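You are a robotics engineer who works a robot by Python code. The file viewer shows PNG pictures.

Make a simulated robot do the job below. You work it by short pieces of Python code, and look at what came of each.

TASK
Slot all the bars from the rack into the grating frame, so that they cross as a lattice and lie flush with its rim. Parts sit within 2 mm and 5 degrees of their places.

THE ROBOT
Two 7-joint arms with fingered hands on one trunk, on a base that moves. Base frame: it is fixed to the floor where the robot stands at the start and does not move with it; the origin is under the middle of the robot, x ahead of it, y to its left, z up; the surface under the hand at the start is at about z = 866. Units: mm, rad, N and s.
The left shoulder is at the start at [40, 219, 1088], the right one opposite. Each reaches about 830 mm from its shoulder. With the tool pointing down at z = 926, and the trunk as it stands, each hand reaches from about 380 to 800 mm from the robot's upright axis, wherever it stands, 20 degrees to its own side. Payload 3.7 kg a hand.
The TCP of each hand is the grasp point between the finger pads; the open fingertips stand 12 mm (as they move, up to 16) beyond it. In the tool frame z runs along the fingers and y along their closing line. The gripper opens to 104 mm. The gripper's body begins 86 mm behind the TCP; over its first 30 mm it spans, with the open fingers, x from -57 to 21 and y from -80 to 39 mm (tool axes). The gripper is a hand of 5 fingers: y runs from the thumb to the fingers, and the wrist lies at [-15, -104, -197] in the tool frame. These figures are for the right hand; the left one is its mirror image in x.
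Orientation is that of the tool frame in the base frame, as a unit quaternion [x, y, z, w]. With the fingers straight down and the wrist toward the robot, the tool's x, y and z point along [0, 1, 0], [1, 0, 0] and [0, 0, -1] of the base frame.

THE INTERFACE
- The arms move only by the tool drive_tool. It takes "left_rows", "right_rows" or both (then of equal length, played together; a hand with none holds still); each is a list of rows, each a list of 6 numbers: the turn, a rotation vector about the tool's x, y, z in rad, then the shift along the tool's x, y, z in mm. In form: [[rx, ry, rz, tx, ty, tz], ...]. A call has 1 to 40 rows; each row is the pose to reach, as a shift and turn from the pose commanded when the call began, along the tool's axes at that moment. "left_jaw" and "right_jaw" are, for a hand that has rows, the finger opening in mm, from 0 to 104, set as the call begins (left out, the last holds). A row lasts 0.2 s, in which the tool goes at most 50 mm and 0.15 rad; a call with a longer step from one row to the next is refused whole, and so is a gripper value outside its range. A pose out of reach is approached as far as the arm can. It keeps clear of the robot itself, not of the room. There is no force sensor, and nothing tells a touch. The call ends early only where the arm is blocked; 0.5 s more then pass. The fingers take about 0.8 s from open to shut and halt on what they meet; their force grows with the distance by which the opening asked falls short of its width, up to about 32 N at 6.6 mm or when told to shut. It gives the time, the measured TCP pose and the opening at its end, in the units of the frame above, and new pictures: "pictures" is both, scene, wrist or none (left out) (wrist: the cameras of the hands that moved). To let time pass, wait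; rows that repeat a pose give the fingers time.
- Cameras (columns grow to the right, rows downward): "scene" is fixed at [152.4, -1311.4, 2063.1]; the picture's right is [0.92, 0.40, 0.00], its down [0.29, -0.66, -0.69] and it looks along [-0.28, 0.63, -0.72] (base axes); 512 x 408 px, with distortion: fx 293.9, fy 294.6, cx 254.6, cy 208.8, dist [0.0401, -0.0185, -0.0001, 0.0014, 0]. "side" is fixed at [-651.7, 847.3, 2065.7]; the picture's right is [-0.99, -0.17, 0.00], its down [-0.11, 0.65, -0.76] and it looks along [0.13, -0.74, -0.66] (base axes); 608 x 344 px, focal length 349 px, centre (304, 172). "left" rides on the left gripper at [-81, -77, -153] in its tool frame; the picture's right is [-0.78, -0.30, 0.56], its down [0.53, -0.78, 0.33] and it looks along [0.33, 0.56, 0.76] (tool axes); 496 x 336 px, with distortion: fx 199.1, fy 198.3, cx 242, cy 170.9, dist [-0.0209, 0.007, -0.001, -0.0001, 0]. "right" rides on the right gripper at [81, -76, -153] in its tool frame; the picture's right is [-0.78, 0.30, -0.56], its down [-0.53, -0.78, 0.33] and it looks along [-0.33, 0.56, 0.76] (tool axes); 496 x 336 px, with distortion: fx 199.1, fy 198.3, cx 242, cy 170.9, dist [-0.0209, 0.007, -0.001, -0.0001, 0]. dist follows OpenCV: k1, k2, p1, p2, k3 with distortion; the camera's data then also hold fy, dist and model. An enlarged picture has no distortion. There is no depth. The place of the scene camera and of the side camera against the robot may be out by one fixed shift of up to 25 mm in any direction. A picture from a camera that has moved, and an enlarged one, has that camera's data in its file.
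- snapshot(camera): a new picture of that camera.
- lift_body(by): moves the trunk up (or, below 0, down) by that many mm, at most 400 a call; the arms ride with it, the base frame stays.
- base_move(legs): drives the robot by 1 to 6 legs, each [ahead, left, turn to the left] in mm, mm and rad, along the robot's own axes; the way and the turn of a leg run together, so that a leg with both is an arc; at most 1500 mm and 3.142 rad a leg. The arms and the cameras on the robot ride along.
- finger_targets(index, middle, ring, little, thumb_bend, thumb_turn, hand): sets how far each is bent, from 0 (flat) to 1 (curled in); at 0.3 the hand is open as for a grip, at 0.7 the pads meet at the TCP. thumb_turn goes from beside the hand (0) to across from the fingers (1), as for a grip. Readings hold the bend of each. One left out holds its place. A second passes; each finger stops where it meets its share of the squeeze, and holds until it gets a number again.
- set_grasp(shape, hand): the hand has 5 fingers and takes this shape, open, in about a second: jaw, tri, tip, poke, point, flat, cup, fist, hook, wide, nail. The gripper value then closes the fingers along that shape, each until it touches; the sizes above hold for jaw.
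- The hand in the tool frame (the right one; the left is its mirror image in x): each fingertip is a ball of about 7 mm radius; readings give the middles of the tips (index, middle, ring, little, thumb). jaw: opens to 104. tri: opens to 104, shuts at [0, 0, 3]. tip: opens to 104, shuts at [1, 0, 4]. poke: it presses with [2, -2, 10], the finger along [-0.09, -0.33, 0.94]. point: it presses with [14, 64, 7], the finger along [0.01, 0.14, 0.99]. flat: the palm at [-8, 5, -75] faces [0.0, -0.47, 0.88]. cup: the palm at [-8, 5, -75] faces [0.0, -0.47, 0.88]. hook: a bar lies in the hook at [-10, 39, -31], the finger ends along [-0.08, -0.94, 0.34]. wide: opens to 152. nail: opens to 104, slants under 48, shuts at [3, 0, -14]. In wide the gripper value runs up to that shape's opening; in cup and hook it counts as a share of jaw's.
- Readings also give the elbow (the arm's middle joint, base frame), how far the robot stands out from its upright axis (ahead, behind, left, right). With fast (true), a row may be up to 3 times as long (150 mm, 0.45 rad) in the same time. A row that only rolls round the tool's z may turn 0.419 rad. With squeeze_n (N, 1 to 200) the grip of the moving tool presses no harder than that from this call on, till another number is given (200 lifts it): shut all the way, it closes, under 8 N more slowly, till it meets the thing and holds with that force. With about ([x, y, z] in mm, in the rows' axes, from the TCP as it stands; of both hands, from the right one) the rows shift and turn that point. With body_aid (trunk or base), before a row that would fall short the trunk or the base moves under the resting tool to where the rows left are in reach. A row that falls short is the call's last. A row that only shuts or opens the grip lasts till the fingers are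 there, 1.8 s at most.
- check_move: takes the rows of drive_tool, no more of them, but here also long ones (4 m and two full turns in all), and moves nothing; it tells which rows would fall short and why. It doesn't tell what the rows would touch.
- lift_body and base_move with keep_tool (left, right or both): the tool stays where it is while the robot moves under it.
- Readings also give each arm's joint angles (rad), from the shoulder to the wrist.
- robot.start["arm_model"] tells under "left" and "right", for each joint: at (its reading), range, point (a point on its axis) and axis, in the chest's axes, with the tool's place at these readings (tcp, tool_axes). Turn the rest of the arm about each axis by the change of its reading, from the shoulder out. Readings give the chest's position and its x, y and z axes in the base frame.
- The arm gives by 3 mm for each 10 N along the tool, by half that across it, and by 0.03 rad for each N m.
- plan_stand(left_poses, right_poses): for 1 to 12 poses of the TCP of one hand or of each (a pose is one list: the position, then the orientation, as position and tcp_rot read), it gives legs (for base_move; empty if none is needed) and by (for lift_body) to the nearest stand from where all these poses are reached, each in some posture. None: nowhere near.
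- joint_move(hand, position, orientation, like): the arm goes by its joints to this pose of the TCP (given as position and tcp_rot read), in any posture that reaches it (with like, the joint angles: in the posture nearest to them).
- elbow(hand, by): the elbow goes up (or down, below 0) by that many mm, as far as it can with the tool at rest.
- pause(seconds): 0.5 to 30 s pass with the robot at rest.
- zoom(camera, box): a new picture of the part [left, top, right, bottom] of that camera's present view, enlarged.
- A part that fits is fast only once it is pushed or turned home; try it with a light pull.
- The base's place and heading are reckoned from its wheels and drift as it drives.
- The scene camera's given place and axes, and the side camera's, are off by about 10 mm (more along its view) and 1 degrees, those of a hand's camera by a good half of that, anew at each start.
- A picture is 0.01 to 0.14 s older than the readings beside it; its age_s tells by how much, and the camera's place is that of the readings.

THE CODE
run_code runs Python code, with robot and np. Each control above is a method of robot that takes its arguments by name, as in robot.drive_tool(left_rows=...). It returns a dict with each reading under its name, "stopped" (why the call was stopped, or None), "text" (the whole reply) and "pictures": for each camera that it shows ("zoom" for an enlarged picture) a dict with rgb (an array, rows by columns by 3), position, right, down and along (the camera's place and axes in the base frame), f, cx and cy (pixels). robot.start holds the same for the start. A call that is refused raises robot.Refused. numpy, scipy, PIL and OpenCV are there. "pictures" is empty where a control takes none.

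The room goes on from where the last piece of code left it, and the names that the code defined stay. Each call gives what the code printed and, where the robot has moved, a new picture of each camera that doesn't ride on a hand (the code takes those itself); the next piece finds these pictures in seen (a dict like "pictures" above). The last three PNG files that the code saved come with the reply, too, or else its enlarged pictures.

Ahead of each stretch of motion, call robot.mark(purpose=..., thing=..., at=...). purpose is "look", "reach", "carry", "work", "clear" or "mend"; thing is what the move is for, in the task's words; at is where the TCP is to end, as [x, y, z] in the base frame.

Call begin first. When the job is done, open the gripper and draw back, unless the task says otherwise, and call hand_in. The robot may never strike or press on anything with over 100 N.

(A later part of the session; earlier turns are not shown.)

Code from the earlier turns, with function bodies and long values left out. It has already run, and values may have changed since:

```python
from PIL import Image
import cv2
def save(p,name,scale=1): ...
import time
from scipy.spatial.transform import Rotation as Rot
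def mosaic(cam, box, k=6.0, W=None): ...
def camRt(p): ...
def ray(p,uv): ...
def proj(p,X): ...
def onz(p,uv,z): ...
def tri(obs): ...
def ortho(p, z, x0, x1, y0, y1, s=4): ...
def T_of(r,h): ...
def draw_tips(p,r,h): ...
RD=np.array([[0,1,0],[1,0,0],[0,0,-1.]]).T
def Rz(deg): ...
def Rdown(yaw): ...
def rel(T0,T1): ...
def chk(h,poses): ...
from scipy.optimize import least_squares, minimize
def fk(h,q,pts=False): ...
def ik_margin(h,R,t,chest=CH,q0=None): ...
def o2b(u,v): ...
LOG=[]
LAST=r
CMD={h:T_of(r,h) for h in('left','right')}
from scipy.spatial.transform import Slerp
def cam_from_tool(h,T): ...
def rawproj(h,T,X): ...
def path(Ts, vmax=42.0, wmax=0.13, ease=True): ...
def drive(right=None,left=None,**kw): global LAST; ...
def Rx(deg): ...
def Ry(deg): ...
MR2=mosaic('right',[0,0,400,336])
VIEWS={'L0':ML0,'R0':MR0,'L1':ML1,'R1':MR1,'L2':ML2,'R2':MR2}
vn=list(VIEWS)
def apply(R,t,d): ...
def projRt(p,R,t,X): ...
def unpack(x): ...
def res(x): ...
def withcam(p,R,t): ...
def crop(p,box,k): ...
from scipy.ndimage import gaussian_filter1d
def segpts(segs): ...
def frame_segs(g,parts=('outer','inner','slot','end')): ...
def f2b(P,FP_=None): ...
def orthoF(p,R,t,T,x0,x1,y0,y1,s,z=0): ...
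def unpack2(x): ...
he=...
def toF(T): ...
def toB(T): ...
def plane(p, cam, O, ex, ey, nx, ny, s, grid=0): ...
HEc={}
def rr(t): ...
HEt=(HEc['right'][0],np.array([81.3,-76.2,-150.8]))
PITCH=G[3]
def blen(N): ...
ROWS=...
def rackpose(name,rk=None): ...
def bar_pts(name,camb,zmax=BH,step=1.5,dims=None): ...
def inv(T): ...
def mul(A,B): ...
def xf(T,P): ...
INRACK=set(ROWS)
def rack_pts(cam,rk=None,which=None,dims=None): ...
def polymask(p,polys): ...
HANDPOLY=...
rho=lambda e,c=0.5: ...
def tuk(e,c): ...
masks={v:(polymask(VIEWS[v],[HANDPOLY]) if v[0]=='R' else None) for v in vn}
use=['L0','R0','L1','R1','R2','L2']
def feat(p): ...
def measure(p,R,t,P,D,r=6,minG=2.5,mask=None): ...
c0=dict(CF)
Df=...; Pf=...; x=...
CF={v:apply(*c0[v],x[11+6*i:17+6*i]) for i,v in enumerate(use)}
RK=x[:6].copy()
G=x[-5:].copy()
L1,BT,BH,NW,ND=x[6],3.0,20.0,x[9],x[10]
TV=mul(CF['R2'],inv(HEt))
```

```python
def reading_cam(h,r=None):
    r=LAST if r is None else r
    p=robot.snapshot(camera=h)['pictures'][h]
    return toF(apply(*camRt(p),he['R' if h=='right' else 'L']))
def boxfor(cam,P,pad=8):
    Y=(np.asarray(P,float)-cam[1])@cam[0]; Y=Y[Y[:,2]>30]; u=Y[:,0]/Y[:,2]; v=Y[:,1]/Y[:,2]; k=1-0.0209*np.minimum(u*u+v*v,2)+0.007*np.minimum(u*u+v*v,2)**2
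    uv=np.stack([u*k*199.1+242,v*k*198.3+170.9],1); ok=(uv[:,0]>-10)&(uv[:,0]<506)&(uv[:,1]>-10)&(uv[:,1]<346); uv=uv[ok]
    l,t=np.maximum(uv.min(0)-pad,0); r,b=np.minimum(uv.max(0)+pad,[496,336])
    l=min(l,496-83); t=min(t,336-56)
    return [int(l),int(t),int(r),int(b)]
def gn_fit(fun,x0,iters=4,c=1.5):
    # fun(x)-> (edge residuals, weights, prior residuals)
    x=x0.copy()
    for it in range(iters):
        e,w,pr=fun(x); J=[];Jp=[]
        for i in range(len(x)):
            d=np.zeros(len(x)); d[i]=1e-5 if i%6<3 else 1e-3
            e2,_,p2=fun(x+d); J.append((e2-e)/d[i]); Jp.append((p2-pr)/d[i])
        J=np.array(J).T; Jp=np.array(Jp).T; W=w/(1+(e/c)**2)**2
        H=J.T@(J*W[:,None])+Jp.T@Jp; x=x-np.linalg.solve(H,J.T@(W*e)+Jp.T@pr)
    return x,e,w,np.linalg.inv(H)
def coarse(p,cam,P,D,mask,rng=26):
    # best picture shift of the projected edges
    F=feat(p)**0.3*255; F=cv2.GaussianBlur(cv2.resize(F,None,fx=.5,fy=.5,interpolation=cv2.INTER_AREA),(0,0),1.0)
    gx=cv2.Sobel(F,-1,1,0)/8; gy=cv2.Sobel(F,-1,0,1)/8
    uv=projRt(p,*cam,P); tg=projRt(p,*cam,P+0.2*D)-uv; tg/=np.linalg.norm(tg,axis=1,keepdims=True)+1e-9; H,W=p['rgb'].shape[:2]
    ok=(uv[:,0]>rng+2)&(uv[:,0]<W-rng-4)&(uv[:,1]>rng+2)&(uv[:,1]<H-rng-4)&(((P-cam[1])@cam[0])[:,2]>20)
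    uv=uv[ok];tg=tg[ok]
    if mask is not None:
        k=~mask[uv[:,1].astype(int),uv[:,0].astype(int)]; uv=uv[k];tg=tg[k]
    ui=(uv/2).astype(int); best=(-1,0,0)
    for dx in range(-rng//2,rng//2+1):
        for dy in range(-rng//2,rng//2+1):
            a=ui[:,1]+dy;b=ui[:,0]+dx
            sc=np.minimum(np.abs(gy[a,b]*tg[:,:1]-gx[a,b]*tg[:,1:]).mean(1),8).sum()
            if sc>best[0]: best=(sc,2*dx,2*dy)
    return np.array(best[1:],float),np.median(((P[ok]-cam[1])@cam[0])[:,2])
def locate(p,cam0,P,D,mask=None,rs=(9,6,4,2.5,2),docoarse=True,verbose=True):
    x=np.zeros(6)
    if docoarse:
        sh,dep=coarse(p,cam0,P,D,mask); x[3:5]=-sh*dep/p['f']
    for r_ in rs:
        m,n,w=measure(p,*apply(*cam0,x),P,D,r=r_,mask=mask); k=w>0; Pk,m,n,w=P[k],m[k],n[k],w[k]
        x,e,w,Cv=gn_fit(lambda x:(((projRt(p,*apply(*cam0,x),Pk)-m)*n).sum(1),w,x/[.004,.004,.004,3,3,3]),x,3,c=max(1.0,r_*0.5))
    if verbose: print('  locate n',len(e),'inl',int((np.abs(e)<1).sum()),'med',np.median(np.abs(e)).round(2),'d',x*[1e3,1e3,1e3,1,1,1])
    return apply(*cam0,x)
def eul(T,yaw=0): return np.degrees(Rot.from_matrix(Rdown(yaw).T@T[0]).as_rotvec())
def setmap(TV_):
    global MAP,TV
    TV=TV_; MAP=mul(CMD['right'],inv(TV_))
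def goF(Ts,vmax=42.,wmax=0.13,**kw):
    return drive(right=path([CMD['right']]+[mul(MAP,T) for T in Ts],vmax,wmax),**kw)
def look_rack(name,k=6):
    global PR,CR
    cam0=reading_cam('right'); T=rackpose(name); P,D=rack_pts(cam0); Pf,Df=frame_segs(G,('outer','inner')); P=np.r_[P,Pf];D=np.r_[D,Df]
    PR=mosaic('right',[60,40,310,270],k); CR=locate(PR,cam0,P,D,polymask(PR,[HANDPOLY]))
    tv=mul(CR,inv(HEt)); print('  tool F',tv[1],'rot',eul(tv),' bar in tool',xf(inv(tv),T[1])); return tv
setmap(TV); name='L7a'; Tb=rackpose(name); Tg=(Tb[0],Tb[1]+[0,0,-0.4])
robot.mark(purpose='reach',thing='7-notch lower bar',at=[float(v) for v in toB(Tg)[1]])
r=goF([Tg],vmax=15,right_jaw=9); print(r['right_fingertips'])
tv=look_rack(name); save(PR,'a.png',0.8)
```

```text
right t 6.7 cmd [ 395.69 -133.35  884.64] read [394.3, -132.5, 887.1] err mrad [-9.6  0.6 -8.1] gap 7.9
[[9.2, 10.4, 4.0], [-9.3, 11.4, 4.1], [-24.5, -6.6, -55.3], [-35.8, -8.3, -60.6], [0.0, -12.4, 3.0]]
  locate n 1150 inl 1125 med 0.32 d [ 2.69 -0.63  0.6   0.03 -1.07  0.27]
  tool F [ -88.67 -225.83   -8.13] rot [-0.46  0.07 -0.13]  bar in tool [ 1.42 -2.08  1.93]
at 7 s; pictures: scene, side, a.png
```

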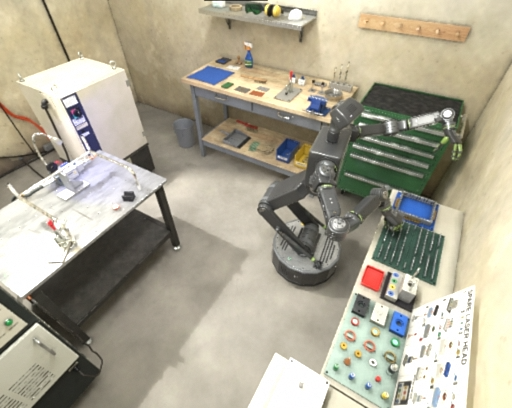

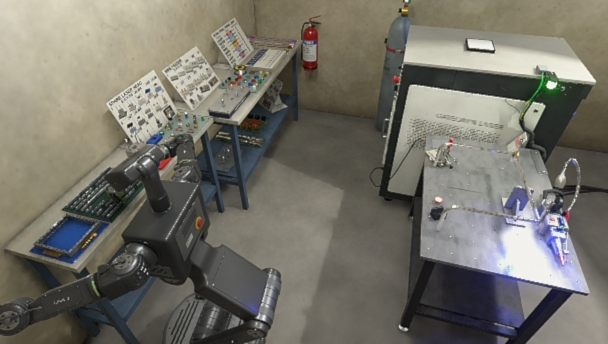

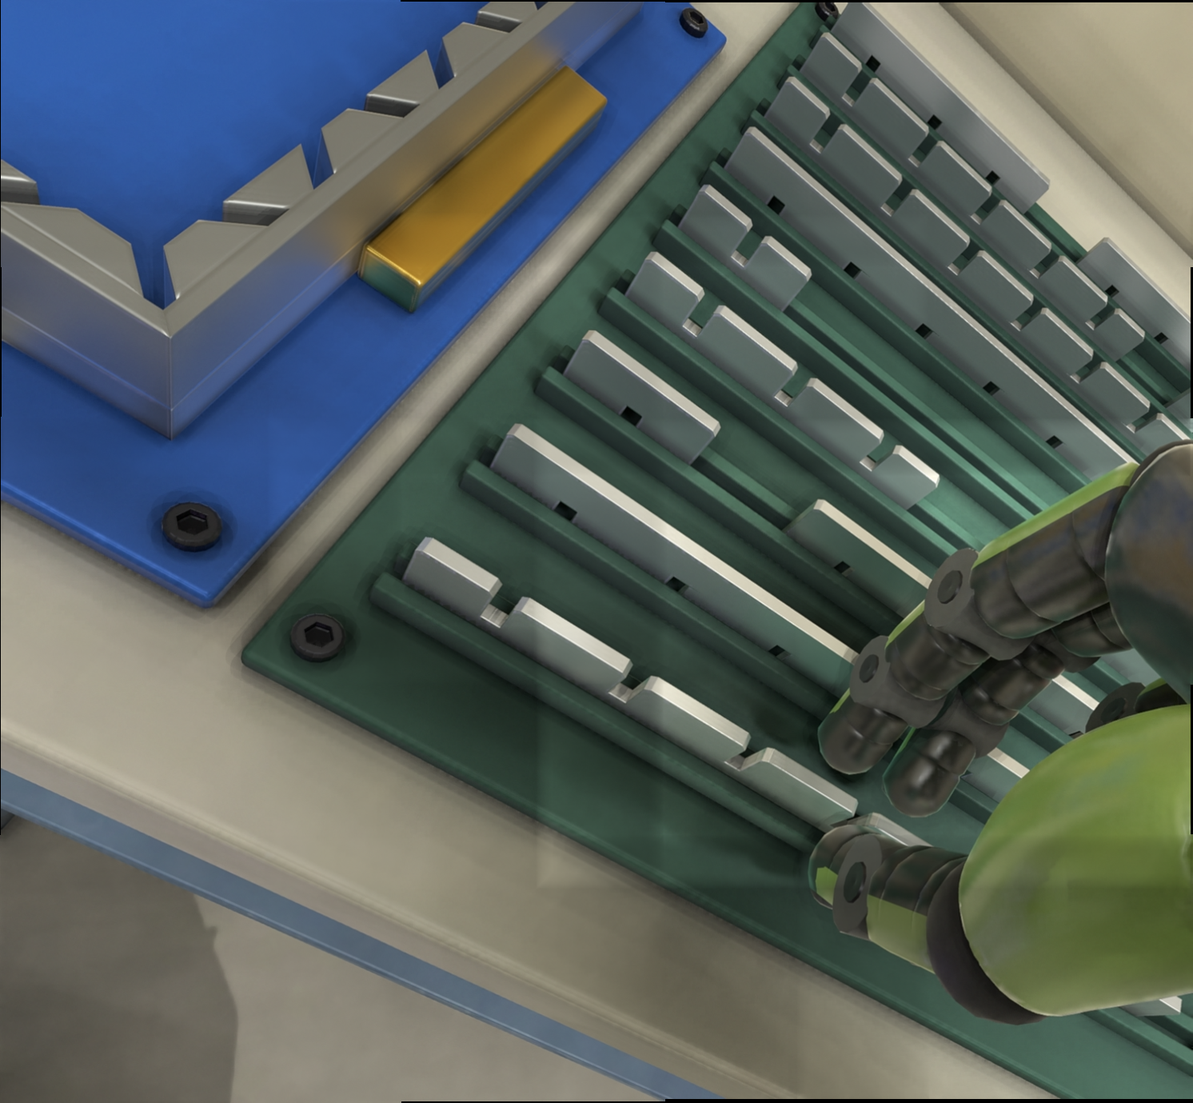

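```python
print(LOG[-2][1]['right_joint angles'],LAST['right_joint angles'],LAST['chest position'])
setmap(tv)
r=goF([Tg]); print(r['right_fingertips'],r['right_joint angles'],r['chest position'])
tv=look_rack(name); save(PR,'a.png',0.8)
```

```text
[1.401, 1.114, -1.225, 2.327, -2.115, 1.574, -1.887] [1.302, 1.143, -1.278, 2.335, -2.246, 1.484, -1.864] [-27.5, 103.2, 1087.8]
right t 7.4 cmd [ 393.79 -131.69  882.3 ] read [393.8, -130.7, 887.5] err mrad [-22.2  -2.    0.9] gap 7.9
[[9.2, 10.4, 4.0], [-9.3, 11.4, 4.1], [-24.5, -6.6, -55.3], [-35.8, -8.3, -60.6], [0.0, -12.4, 3.0]] [1.302, 1.134, -1.281, 2.342, -2.258, 1.501, -1.847] [-28.0, 103.6, 1086.4]
  locate n 1092 inl 1055 med 0.32 d [ 1.96 -0.29 -0.62  0.89 -0.65  0.05]
  tool F [ -89.66 -225.08   -8.56] rot [-0.74 -0.2   0.48]  bar in tool [ 0.66 -1.11  1.51]
at 7 s; pictures: scene, side, a.png
```

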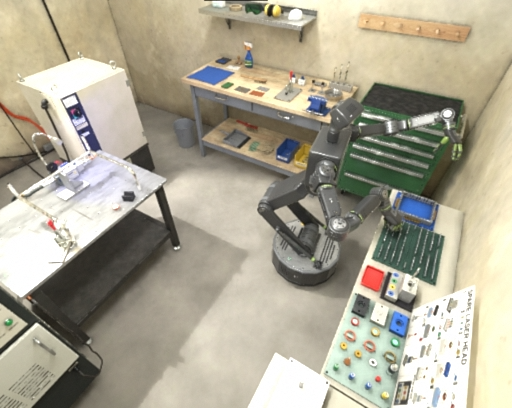

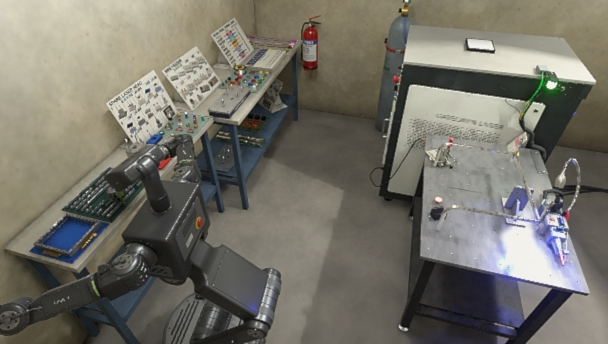

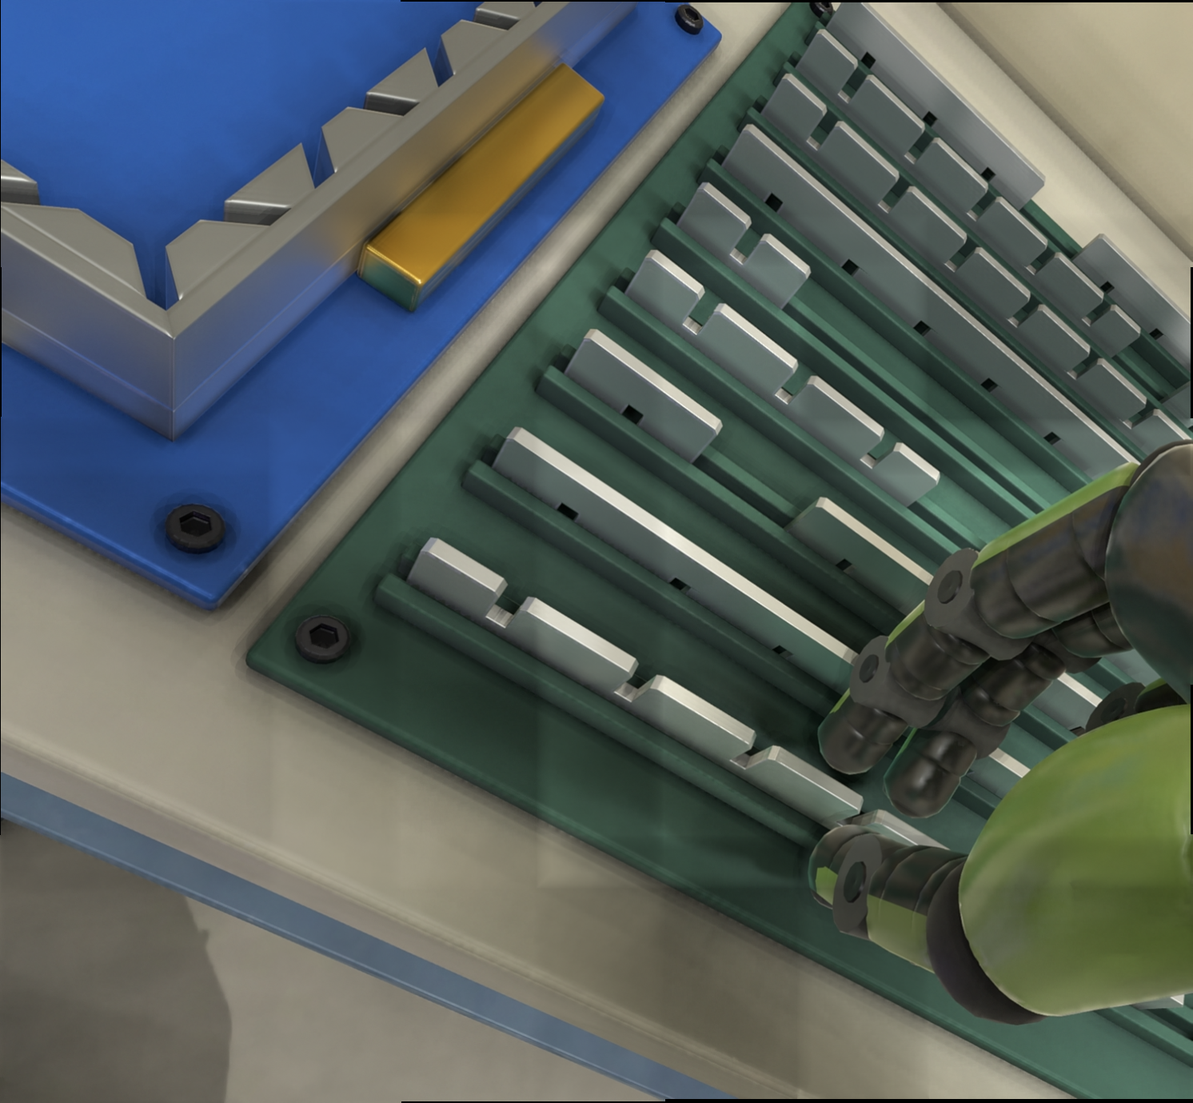

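```python
PL=mosaic('left',[300,20,496,200]); cam0=reading_cam('left'); Pf,Df=frame_segs(G); P,D=rack_pts(cam0)
CL=locate(PL,cam0,np.r_[Pf,P],np.r_[Df,D]); print(CL[1],CF['L2'][1])
ims=[plane(PL,CL,(-110,-225.1+dx,25),(1,0,0),(0,0,-1),70,55,14,5) for dx in(8.7,)]
ZS=robot.zoom(camera='scene',box=[380,215,406,236])['pictures']['zoom']
ims.append(plane(ZS,toF(camRt(ZS)),(-115,-225-8.7,25),(1,0,0),(0,0,-1),70,55,14,5))
Image.fromarray(np.vstack(ims)).save('a.png')
crop(PR,(980,760,1400,1200),3).save('b.png')
```

```text
locate n 3187 inl 2726 med 0.18 d [-0.17  0.73  0.87 -0.33 -0.24 -0.18]
[-69.01 368.6  289.35] [-68.68 368.38 288.8 ]
at 7 s; pictures: a.png, b.png
```

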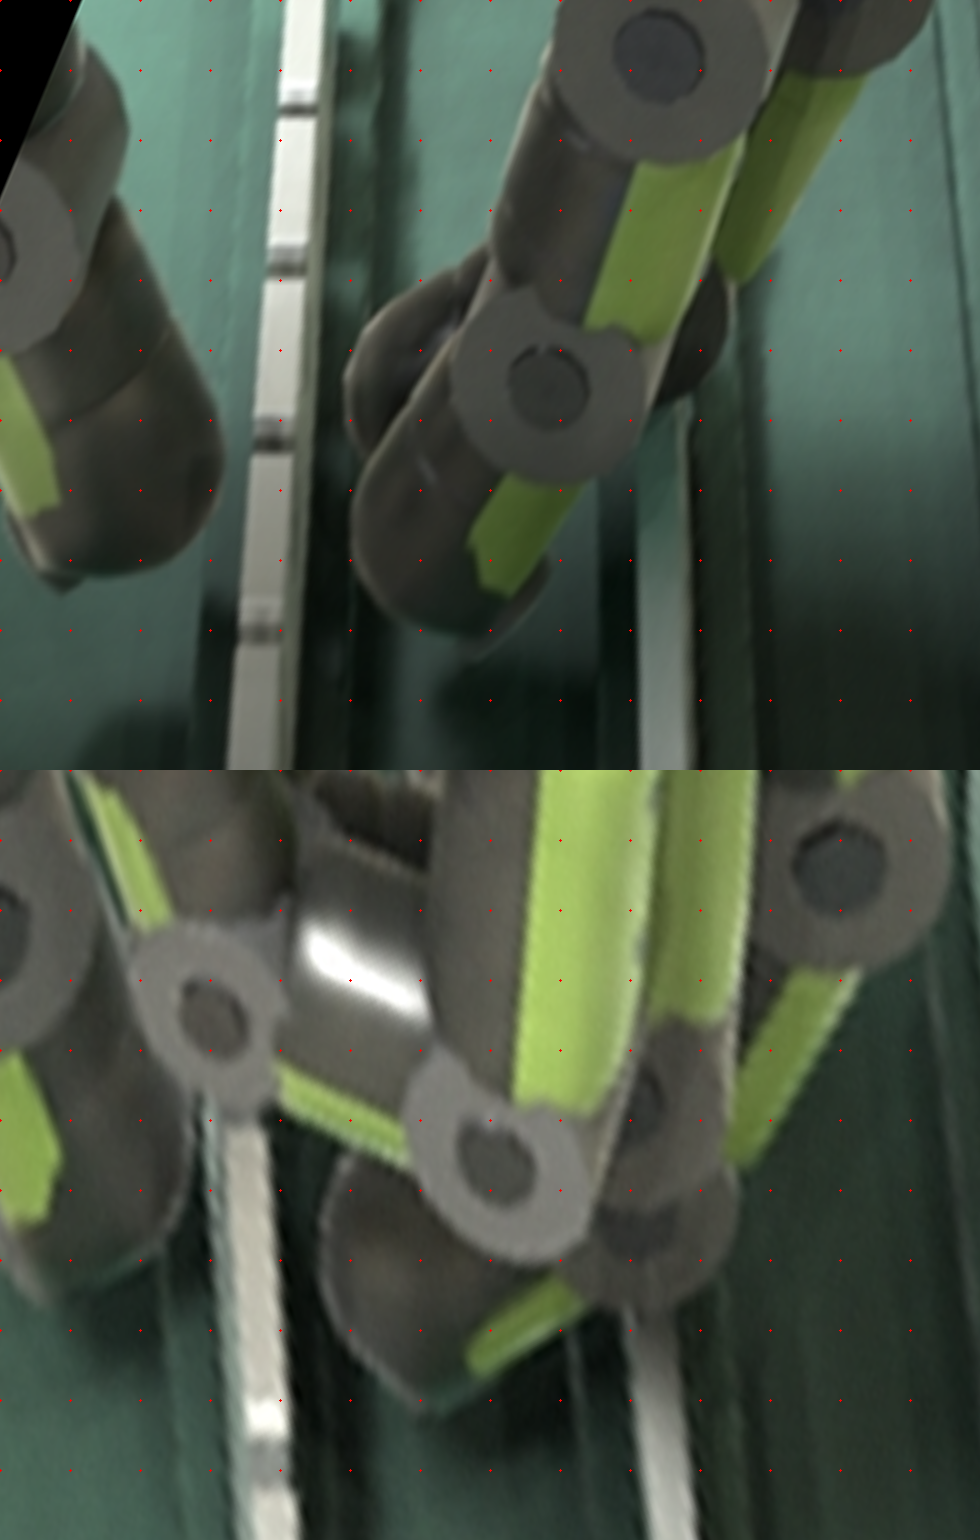

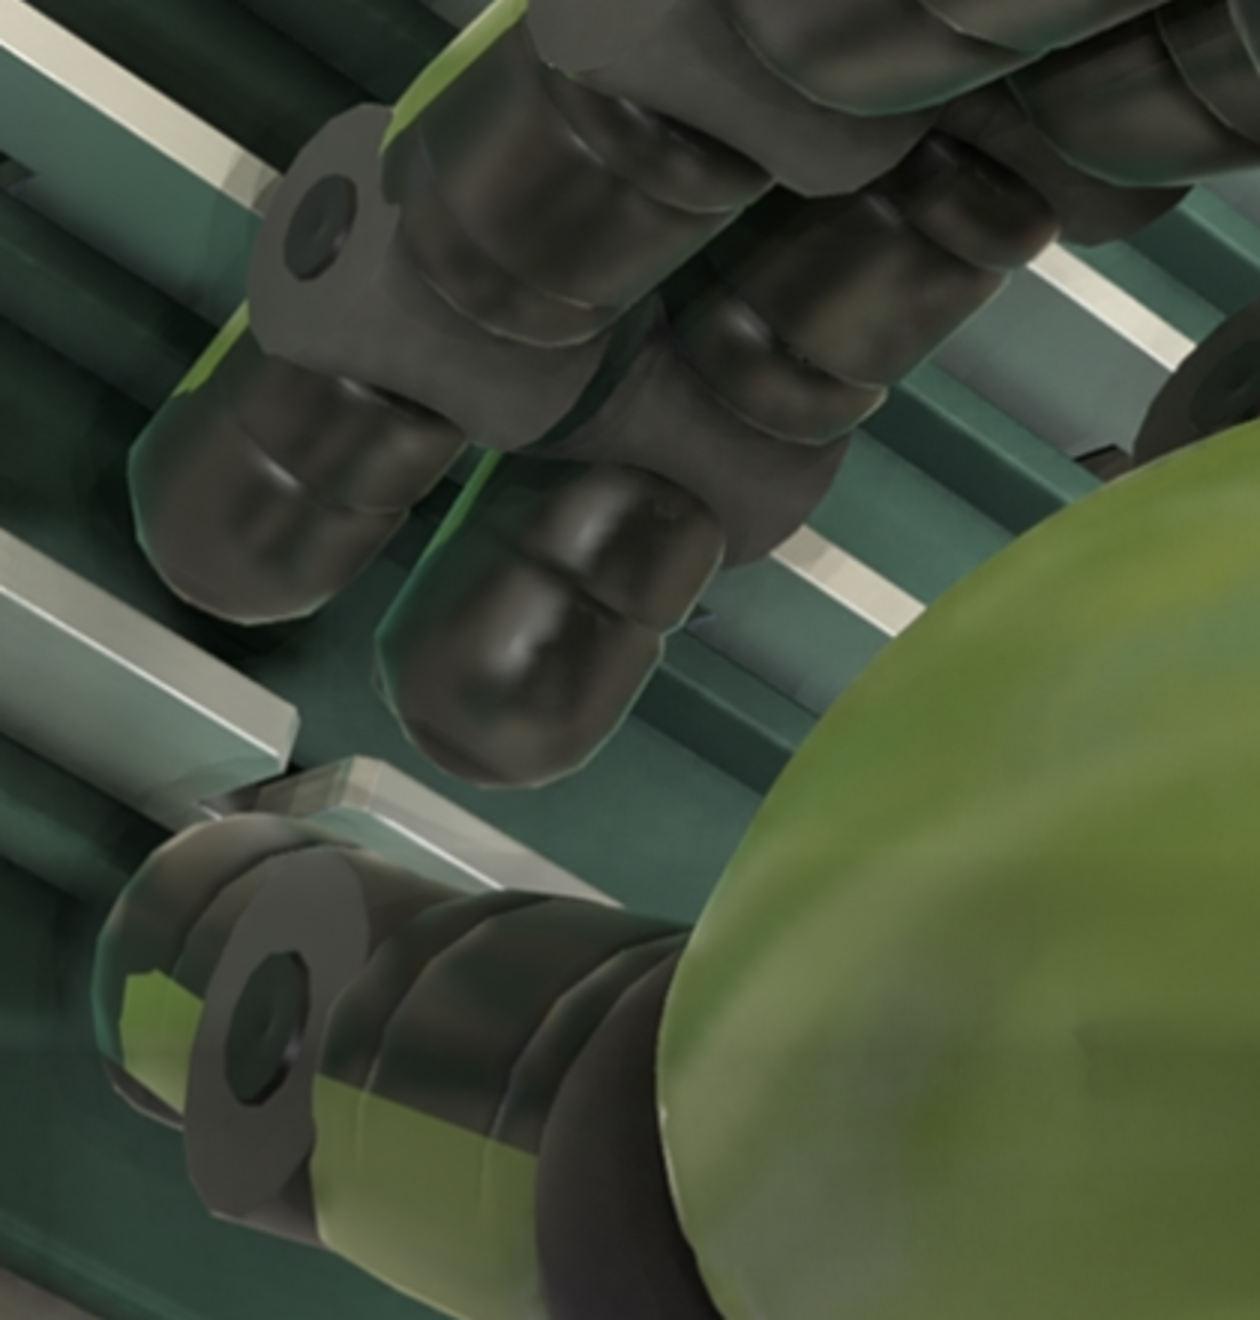

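```python
MAP=mul(LOG[0][0]['right'],inv(mul(CF['R2'],inv(HEt))))
TILT=5.0
def grasp_pose(name,dz=0.1):
    Tb=rackpose(name); return (Tb[0]@Rx(-TILT),Tb[1]+[0,0,dz])
Tg=grasp_pose(name)
robot.mark(purpose='mend',thing='7-notch lower bar',at=[float(v) for v in toB(Tg)[1]])
r=drive(right=[mul(MAP,Tg)]); print(r['right_fingertips'],r['right_joint angles'],r['chest position'])
tv=look_rack(name); print(Tg[1]); crop(PR,(980,760,1400,1200),2).save('b.png')
```

```text
right t 8.1 cmd [ 395.68 -133.35  885.14] read [395.6, -132.3, 888.0] err mrad [-0.4 -1.8 -1.1] gap 8.3
[[9.2, 10.4, 4.0], [-9.4, 13.1, 4.8], [-24.5, -6.6, -55.3], [-35.8, -8.3, -60.6], [0.0, -12.4, 3.0]] [1.272, 1.161, -1.293, 2.393, -2.365, 1.477, -1.808] [-27.6, 102.7, 1086.9]
  locate n 1148 inl 1083 med 0.34 d [ 2.31 -0.78 -1.16  0.3  -1.13  0.05]
  tool F [ -88.99 -225.64   -9.61] rot [-5.07 -0.04  0.2 ]  bar in tool [ 1.22 -1.79  0.31]
[ -90.74 -224.41   -9.98]
at 8 s; pictures: scene, side, b.png
```

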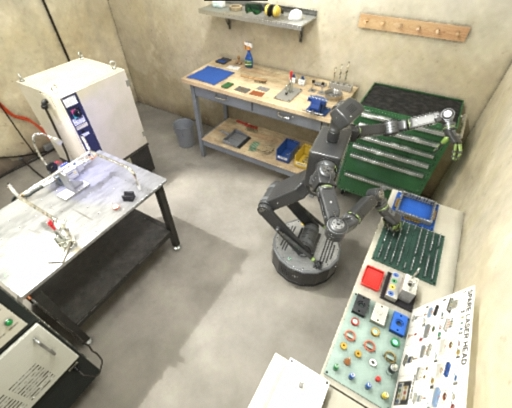

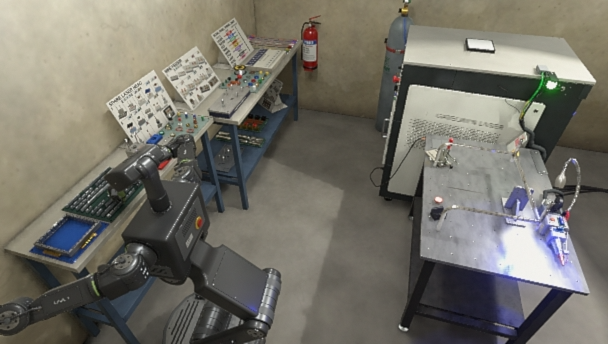

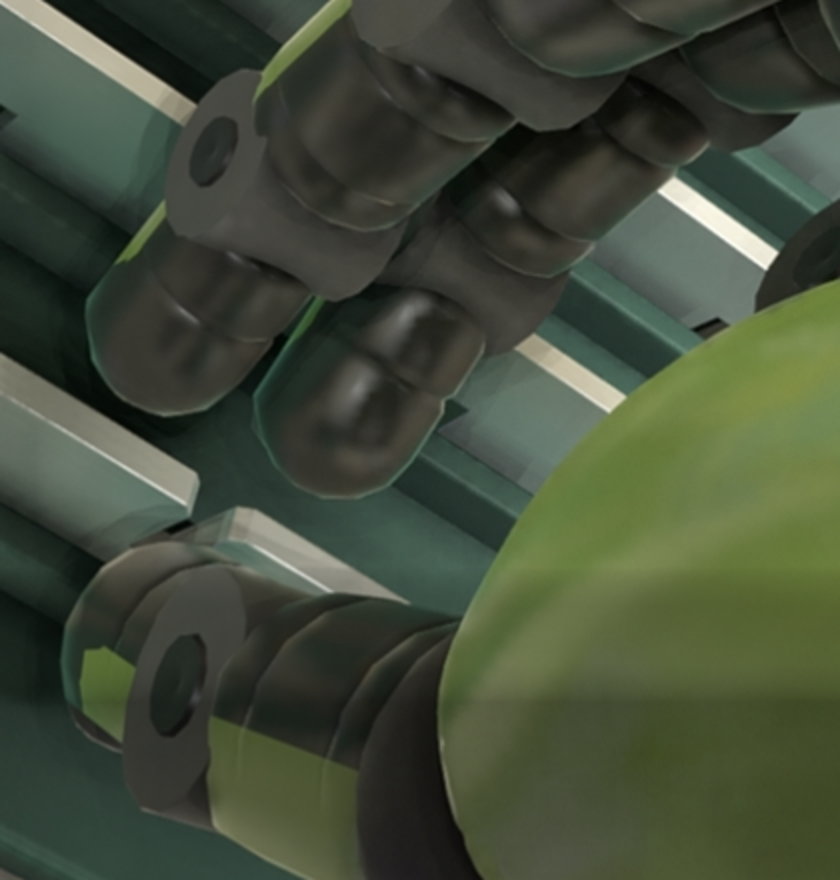

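```python
setmap(tv)
robot.mark(purpose='reach',thing='7-notch lower bar',at=[float(v) for v in CMD['right'][1]])
r=drive(right=[CMD['right']],right_jaw=0,squeeze_n=15); print(r['text'])
tv=look_rack(name); crop(PR,(450,600,1400,1200),1.4).save('b.png')
```

```text
right t 9.2 cmd [ 395.68 -133.35  885.14] read [395.4, -132.1, 887.6] err mrad [ 1.  -0.5  0.5] gap 0.0
t: 9.2
left_position: [585.0, 410.5, 1033.4]
left_tcp_rot: [0.896, 0.4, -0.118, 0.154]
left_finger_gap: 103.6
left_shape: jaw
left_bend: [0.3, 0.3, 0.3, 0.3, 0.3, 0.97]
left_fingertips: [[-6.5, 58.2, 2.8], [10.7, 59.3, 4.3], [28.7, 60.6, 0.1], [43.1, 57.2, -18.3], [0.3, -58.3, 1.8]]
left_joint angles: [1.478, 0.668, -0.693, 0.737, 1.663, -1.588, -0.546]
left_elbow: [266.5, 509.1, 1078.6]
right_position: [395.4, -132.1, 887.6]
right_tcp_rot: [0.747, 0.663, 0.03, 0.033]
right_finger_gap: 0.0
right_shape: tri
right_bend: [0.7, 0.7, 0.98, 0.99, 0.7, 1.0]
right_fingertips: [[9.3, 5.1, 3.8], [-9.3, 6.4, 5.0], [-23.9, -7.9, -59.9], [-36.6, -8.0, -66.4], [-0.2, -7.4, 1.6]]
right_joint angles: [1.272, 1.159, -1.293, 2.391, -2.363, 1.477, -1.808]
right_elbow: [148.1, -400.9, 1050.8]
right joints allow a turn about the tool's z of: [5.236, -0.873]
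trunk travel left (down, up): [-325.0, 146.0]
robot x, y, heading: [-34.7, 100.3, 0.001]
stands out: [698.0, 387.0, 512.0, 567.0]
chest position: [-27.7, 102.8, 1086.9]
chest axes: [[1.0, -0.0006, -0.0017], [0.0006, 1.0, -0.0001], [0.0017, 0.0001, 1.0]]
  locate n 1116 inl 1024 med 0.36 d [ 2.2  -0.96 -1.08  0.43 -1.29  0.07]
  tool F [ -89.08 -225.4    -9.93] rot [-4.92 -0.03  0.18]  bar in tool [ 0.98 -1.67  0.  ]
at 9 s; pictures: scene, side, b.png
```

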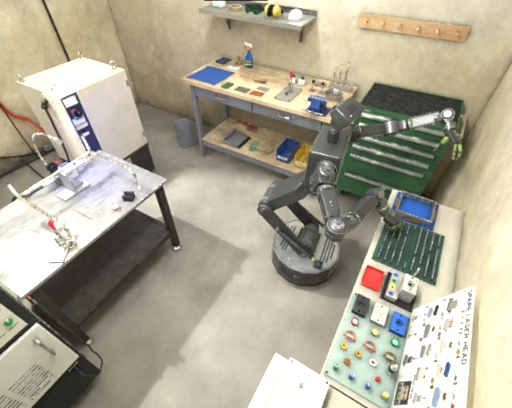

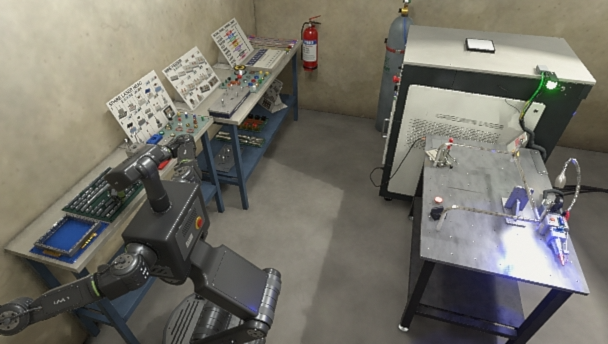

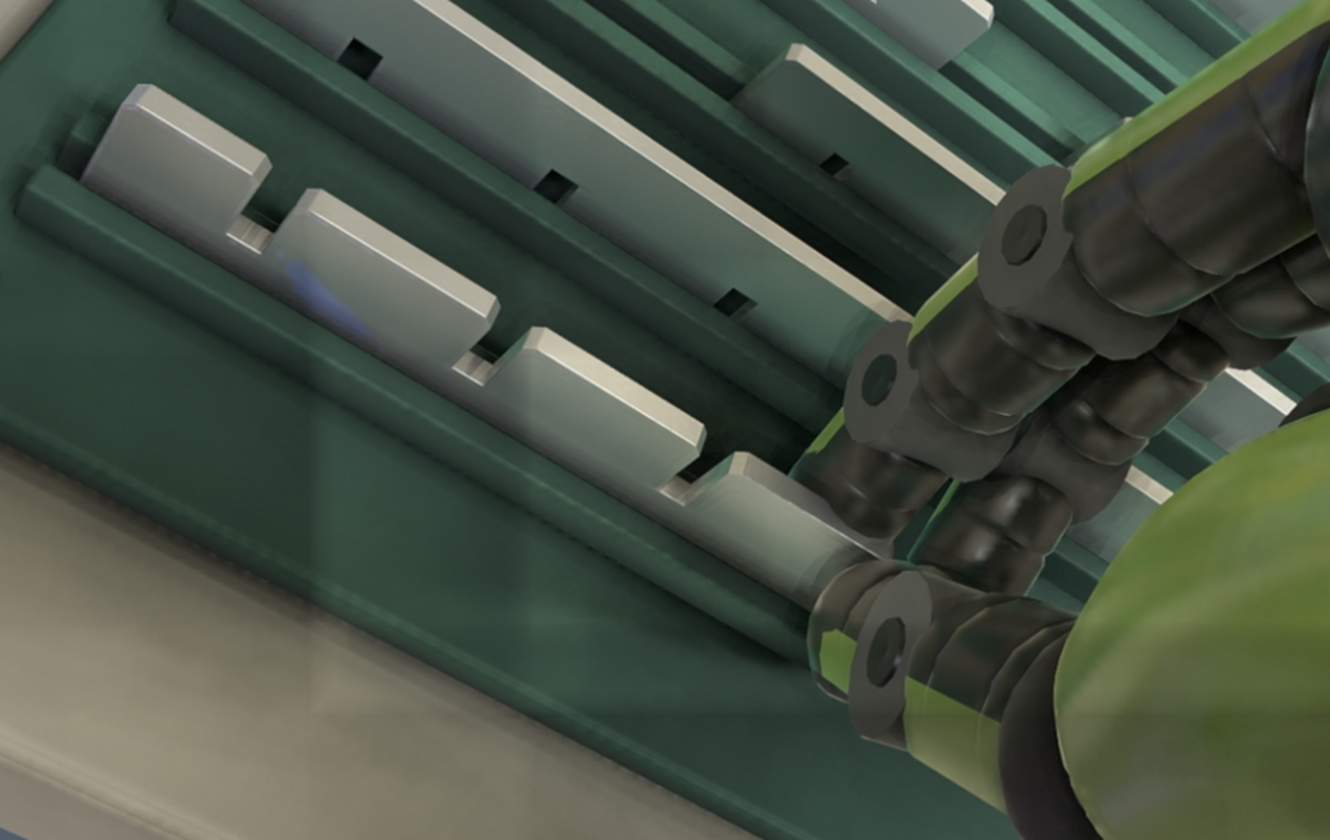

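```python
CAPS=[((9,6,4),(11,17,-11),8.5),((11,17,-11),(13,26,-35),10),((13,26,-35),(14,20,-78),12),
      ((-9,6.5,4.5),(-9,22,-5),8.5),((-9,22,-5),(-9,35,-30),10),((-9,35,-30),(-8,26,-76),12),
      ((0,-8,2),(0,-18,-17),9.5),((0,-18,-17),(2,-28,-52),12),((2,-28,-52),(8,-42,-90),24),
      ((-24,-8,-58),(-25,22,-38),13),((-37,-8,-64),(-42,18,-40),13),((-25,22,-38),(-25,20,-80),13),((-42,18,-40),(-42,12,-80),13),
      ((0,10,-85),(-5,-50,-135),26),((-35,5,-85),(-25,-50,-135),26),((-15,-55,-135),(-15,-104,-197),45)]
CAPS_L=CAPS+[((81,-76,-160),(50,-76,-165),24)]
def capmask(p,cam,tool,caps,grow=1.0):
    m=np.zeros(p['rgb'].shape[:2],np.uint8); Tc=mul(inv(cam),tool)
    for a,b,r in caps:
        pts=[]
        for c in xf(Tc,[a,b]):
            d=np.linalg.norm(c); 
            if c[2]<r+grow+8: pts=None; break
            ax=c/d; e1=np.cross(ax,[0,1,0]); e1/=np.linalg.norm(e1); e2=np.cross(ax,e1); th=np.linspace(0,2*np.pi,20,endpoint=False)
            rr_=(r+grow)*d/np.sqrt(d*d-(r+grow)**2); q=c+rr_*(np.cos(th)[:,None]*e1+np.sin(th)[:,None]*e2)
            if q[:,2].min()<3: pts=None; break
            pts.append(q[:,:2]/q[:,2:]*p['f']+[p['cx'],p['cy']])
        if pts: cv2.fillConvexPoly(m,cv2.convexHull(np.concatenate(pts).clip(-2e4,2e4).round().astype(np.int32)),1)
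    return m>0
def occl(P,camt,tool,caps,grow=0.7):
    # True where the sight line from the camera to P passes through a capsule of the hand
    Pt=xf(inv(tool),P); c=xf(inv(tool),camt); out=np.zeros(len(P),bool); d=Pt-c; L=np.linalg.norm(d,axis=1); d=d/L[:,None]
    for a,b,r in caps:
        for u in np.linspace(0,1,8):
            q=np.array(a)*(1-u)+np.array(b)*u-c; s=np.clip(d@q,0,L); out|=np.linalg.norm(q-s[:,None]*d,axis=1)<r+grow
    return out
def barmask(p,cam,name,T,grow=1.2):
    Lh=blen(int(name[1]))/2+grow; c=np.array([[a,b,z] for a in(-Lh,Lh) for b in(-1.5-grow,1.5+grow) for z in(-grow,BH+grow)])
    m=np.zeros(p['rgb'].shape[:2],np.uint8); cv2.fillConvexPoly(m,cv2.convexHull(projRt(p,*cam,xf(T,c)).round().astype(np.int32)),1); return m>0
def fit_bar(name,T0,views,tool,rs=(10,6,4,2.5,2),zmax=BH,hide=None,prior=(.08,.03,.03,3,3,3),verbose=True):
    # views: list of (picture, cam in F, capsules)
    x=np.zeros(6); data=[]
    for p,cam,caps in views:
        P,D=bar_pts(name,xf(inv(T0),cam[1]),zmax=zmax,step=1.0); Pw=xf(T0,P); k=~occl(Pw,cam[1],tool,caps) if tool is not None else np.ones(len(P),bool)
        if hide is not None: k&=~hide(Pw,cam[1])
        data.append((p,cam,P[k],D[k]))
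    for r_ in rs:
        T=apply(*T0,x); M=[]
        for p,cam,P,D in data:
            rr_=max(2,r_*min(1,200/np.linalg.norm(cam[1]-T[1]))); m,n,w=measure(p,*cam,xf(T,P),D@T[0].T,r=rr_); k=w>0; M.append((p,cam,P[k],m[k],n[k],w[k]))
        def fun(x):
            T=apply(*T0,x)
            return np.concatenate([((projRt(p,*cam,xf(T,P))-m)*n).sum(1) for p,cam,P,m,n,w in M]),np.concatenate([a[5] for a in M]),x/np.array(prior)
        x,e,w,Cv=gn_fit(fun,x,3,c=max(0.8,r_*0.5))
    T=apply(*T0,x); o=0; st=[]
    for a in M: ee=e[o:o+len(a[2])]; o+=len(a[2]); st.append((len(ee),int((np.abs(ee)<1).sum()),round(float(np.median(np.abs(ee))),2) if len(ee) else None))
    if verbose: print('  bar fit',st,'sd',(np.sqrt(np.diag(Cv))*[57.3,57.3,57.3,1,1,1]).round(2))
    global DBG; DBG=(T,M,e)
    return T
def show_fit(fn='b.png',pad=40,maxw=1300):
    T,M,e=DBG; ims=[]; o=0
    for p,cam,P,m,n,w in M:
        if len(P)==0: continue
        uv=projRt(p,*cam,xf(T,P)); l,t=np.maximum(uv.min(0)-pad,0).astype(int); r,b=(uv.max(0)+pad).astype(int); k=min(4,maxw/(r-l),750/(b-t))
        im=np.array(crop(p,(l,t,r,b),k))
        for q,ee in zip(uv,e[o:o+len(P)]): cv2.circle(im,(int((q[0]-l+.5)*k),int((q[1]-t+.5)*k)),1,(255,0,0) if abs(ee)<1 else (255,255,0),-1)
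        o+=len(P); ims.append(im)
    W=max(i.shape[1] for i in ims); Image.fromarray(np.vstack([np.pad(i,((0,4),(0,W-i.shape[1]),(0,0))) for i in ims])).save(fn)
Tb=fit_bar(name,rackpose(name),[(PR,CR,CAPS)],tv,zmax=12.5); show_fit()
print(Tb[1],eul(Tb)); GR=mul(inv(tv),Tb); print('in tool',GR[1],np.degrees(Rot.from_matrix(GR[0]).as_rotvec()))
```

```text
bar fit [(107, 89, 0.2)] sd [0.46 0.56 0.27 0.08 0.36 0.6 ]
[ -90.71 -224.91  -11.35] [-11.5    0.31  -0.25]
in tool [ 0.49 -1.75  1.27] [-6.58  0.37 -0.42]
at 9 s; pictures: b.png
```

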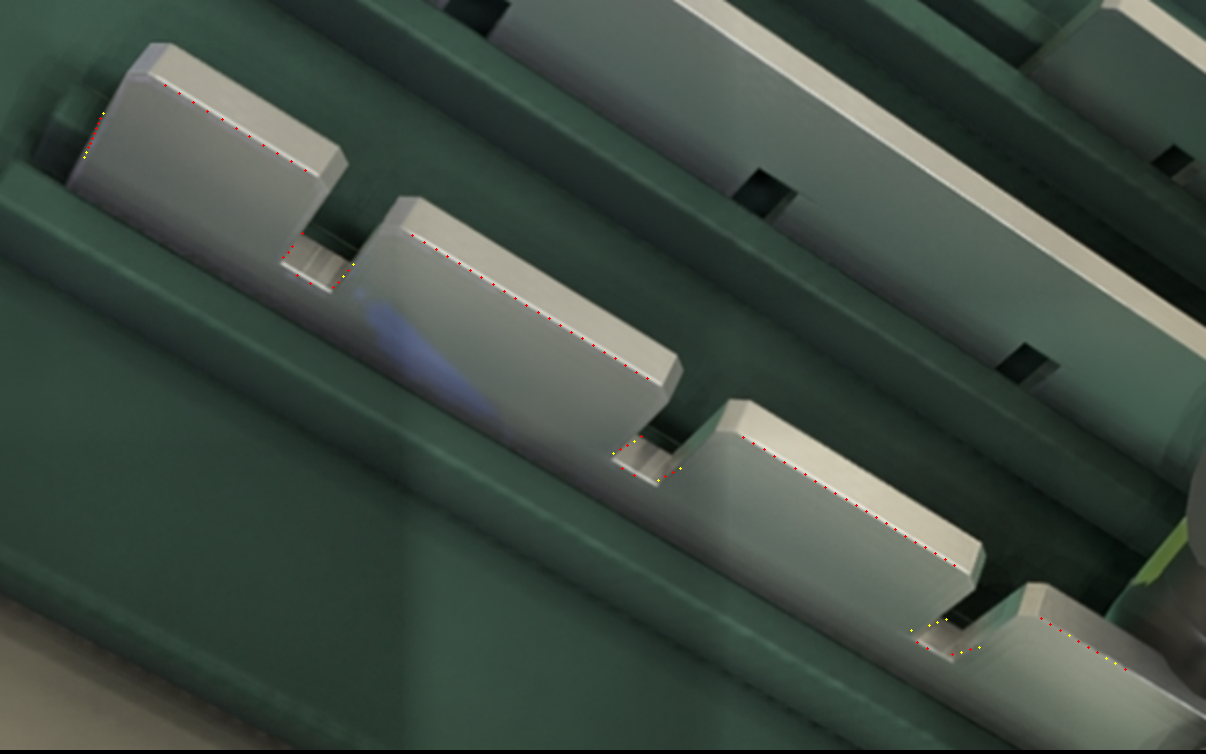

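```python
def grads(p):
    if 'GX' not in p:
        F=cv2.GaussianBlur(feat(p)**0.3*255,(0,0),1.3); p['GX']=cv2.Sobel(F,-1,1,0)/8; p['GY']=cv2.Sobel(F,-1,0,1)/8
    return p['GX'],p['GY']
def search_bar(name,T0,views,tool,zmax=BH,hide=None,roll=12,dy=3,dx=2,dz=2,yaw=1.5,pitch=1.5,n=6000,top=8,**kw):
    data=[]
    for p,cam,caps in views:
        P,D=bar_pts(name,xf(inv(T0),cam[1]),zmax=zmax,step=2.0); Pw=xf(T0,P); k=~occl(Pw,cam[1],tool,caps) if tool is not None else np.ones(len(P),bool)
        if hide is not None: k&=~hide(Pw,cam[1])
        P,D=P[k],D[k]; tg=projRt(p,*cam,xf(T0,P+0.2*D))-projRt(p,*cam,xf(T0,P)); tg/=np.linalg.norm(tg,axis=1,keepdims=True); data.append((p,cam,P,tg,grads(p),np.where(np.abs(D[:,2])>0.5,2.0,1.0)))
    def score(X):
        Rm=T0[0]@Rot.from_rotvec(X[:,:3]).as_matrix(); t=T0[1]+X[:,3:]@T0[0].T; sc=np.zeros(len(X))
        for p,cam,P,tg,(gx,gy),wt in data:
            uv=projRt(p,*cam,np.einsum('nij,mj->nmi',Rm,P)+t[:,None,:]).round().astype(int); H,W=gx.shape[:2]; u=uv[...,0].clip(0,W-1); v=uv[...,1].clip(0,H-1)
            sc+=(np.minimum(np.abs(gy[v,u]*tg[:,:1]-gx[v,u]*tg[:,1:]).mean(2),5)*wt).sum(1)
        return sc
    rs=np.random.RandomState(0); rng=np.array([np.radians(roll),np.radians(pitch),np.radians(yaw),dx,dy,dz])
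    X=rs.uniform(-1,1,(n,6))*rng*rs.uniform(0.2,1,(n,1)); X[:,1:3]*=rs.uniform(0,1,(n,1))
    for it,sg in enumerate((0.2,0.12,0.07,0.04)):
        sc=score(X); E=X[np.argsort(-sc)[:[150,100,60,40][it]]]; X=np.r_[E,np.repeat(E,20,0)+rs.randn(20*len(E),6)*rng*sg]
    sc=score(X); X=X[np.argsort(-sc)]
    return fit_bar(name,apply(*T0,X[0]),views,tool,rs=(4,3,2.5,2),zmax=zmax,hide=hide,**kw)
t0=time.time(); Tb=search_bar(name,rackpose(name),[(PR,CR,CAPS)],tv,zmax=12.5); show_fit(); print(time.time()-t0)
print(Tb[1],eul(Tb)); GR=mul(inv(tv),Tb); print('in tool',GR[1],np.degrees(Rot.from_matrix(GR[0]).as_rotvec()))
```

```text
bar fit [(183, 169, 0.08)] sd [0.4  0.32 0.19 0.05 0.15 0.34]
2.2285499572753906
[ -89.01 -224.8    -9.2 ] [ 5.28 -0.25  0.1 ]
in tool [ 0.59  0.13 -0.72] [10.21 -0.24 -0.09]
at 9 s; pictures: b.png
```

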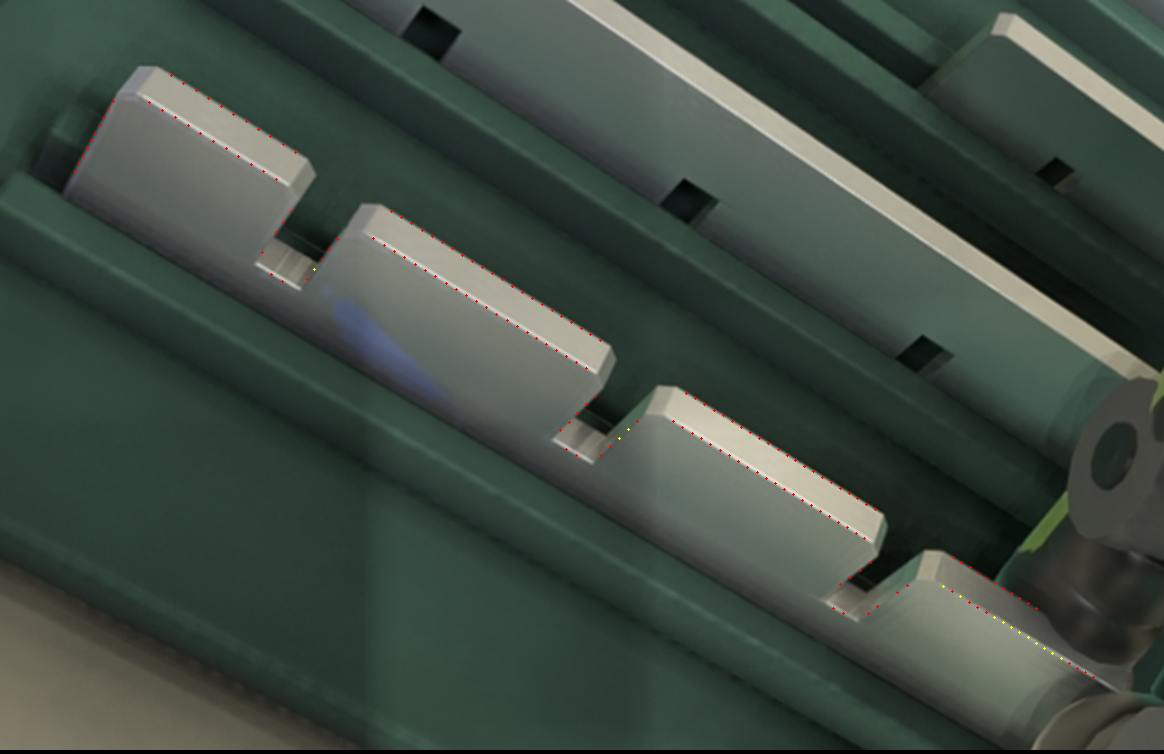

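```python
def slot_pose(fam,k,z=0.0):
    # pose of a bar whose top is z over the rim
    R=Rdown(45 if fam=='L' else -45); return R,R[:,1]*k*PITCH+[0,0,z]
def toolfor(Tbar): return mul(Tbar,inv(GR))
def up(T,dz): return T[0],T[1]+[0,0,dz]
setmap(tv); slot=('L',-1); Tr=rackpose(name); Ts=slot_pose(*slot)
def carry_rows(Tr,Ts,zh):
    W=[mul(MAP,toolfor(T)) for T in (up(Tr,4),up(Tr,15),up(Tr,32))]
    mid=[mul(MAP,toolfor(T)) for T in (up(Tr,32),)]
    A=toolfor(up(Tr,32)); B=toolfor(up(Ts,zh)); d=np.linalg.norm((B[1]-A[1])[:2]); ang=(Rot.from_matrix(A[0]).inv()*Rot.from_matrix(B[0])).magnitude()
    n=int(np.ceil(max(d/36,ang/0.105)))+1; sl=Slerp([0,1],Rot.from_matrix(np.array([A[0],B[0]])))
    w=np.ones(n); w[0]=0.45; w[-1]=0.2; w[-2]=0.7; U=np.cumsum(w)/w.sum()
    for u in U:
        u=min(u,1.0); t=A[1]*(1-u)+B[1]*u; t[2]+=22*np.sin(np.pi*u)**0.6 if u<1 else 0
        W.append(mul(MAP,(sl(u).as_matrix(),t)))
    return W
W=carry_rows(Tr,Ts,BH+6)
for T in W: print(mul(mul(inv(MAP),T),GR)[1],end=' ')
print(); print(chk('right',W)['text'])
```

```text
[ -90.74 -224.41   -6.08] [ -90.74 -224.41    4.92] [ -90.74 -224.41   21.92] [ -86.31 -211.79   30.32] [ -76.47 -183.73   38.61] [ -66.62 -155.68   43.46] [ -56.77 -127.64   45.78] [-46.92 -99.6   45.67] [-37.06 -71.57  43.1 ] [-27.21 -43.55  37.72] [-20.3  -23.93  30.92] [-18.33 -18.33  26.  ] 
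every row is in reach
right fingertips at the last pose, as now bent (base frame): [[487.0, 76.0, 919.0], [499.0, 63.0, 920.0], [488.0, 35.0, 980.0], [495.0, 25.0, 986.0], [483.0, 62.0, 919.0]]
at 9 s; pictures: scene, side
```

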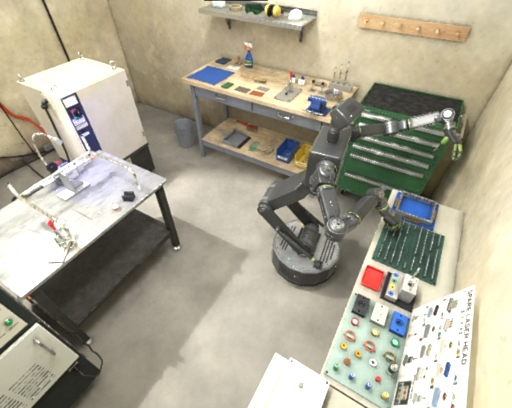

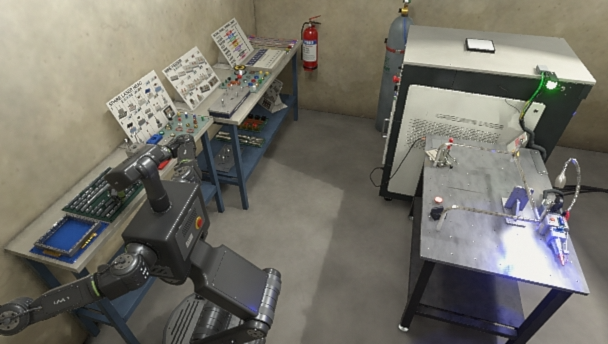

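```python
robot.mark(purpose='carry',thing='7-notch lower bar',at=[float(v) for v in toB(toolfor(Ts))[1]])
r=drive(right=W[:3]); print(r['right_fingertips']); INRACK.discard(name)
tv=look_rack(name); Tb=search_bar(name,mul(tv,GR),[(PR,CR,CAPS)],tv); show_fit()
print('bar',Tb[1],eul(Tb),'want',up(Tr,32)[1]); GR2=mul(inv(tv),Tb); print('in tool',GR2[1],np.degrees(Rot.from_matrix(GR2[0]).as_rotvec()))
```

```text
right t 10.2 cmd [ 393.94 -132.81  916.25] read [392.2, -132.0, 919.9] err mrad [ 0.1  3.7 -7.3] gap 0.0
[[9.3, 5.1, 3.8], [-9.3, 6.4, 5.0], [-26.3, -6.2, -64.9], [-36.4, -5.7, -70.3], [0.2, -7.2, 2.9]]
  locate n 1062 inl 1036 med 0.3 d [ 1.43  0.4  -0.33  1.06 -1.31 -0.14]
  tool F [ -91.72 -226.17   22.55] rot [-10.36   0.42  -0.27]  bar in tool [ 1.53 -4.9  32.28]
  bar fit [(272, 267, 0.13)] sd [0.08 0.22 0.15 0.04 0.15 0.23]
bar [ -91.88 -225.35   23.01] [-0.85  1.01 -2.32] want [ -90.74 -224.41   21.92]
in tool [ 0.83 -0.08 -0.47] [ 9.51  0.8  -1.96]
at 10 s; pictures: scene, side, b.png
```

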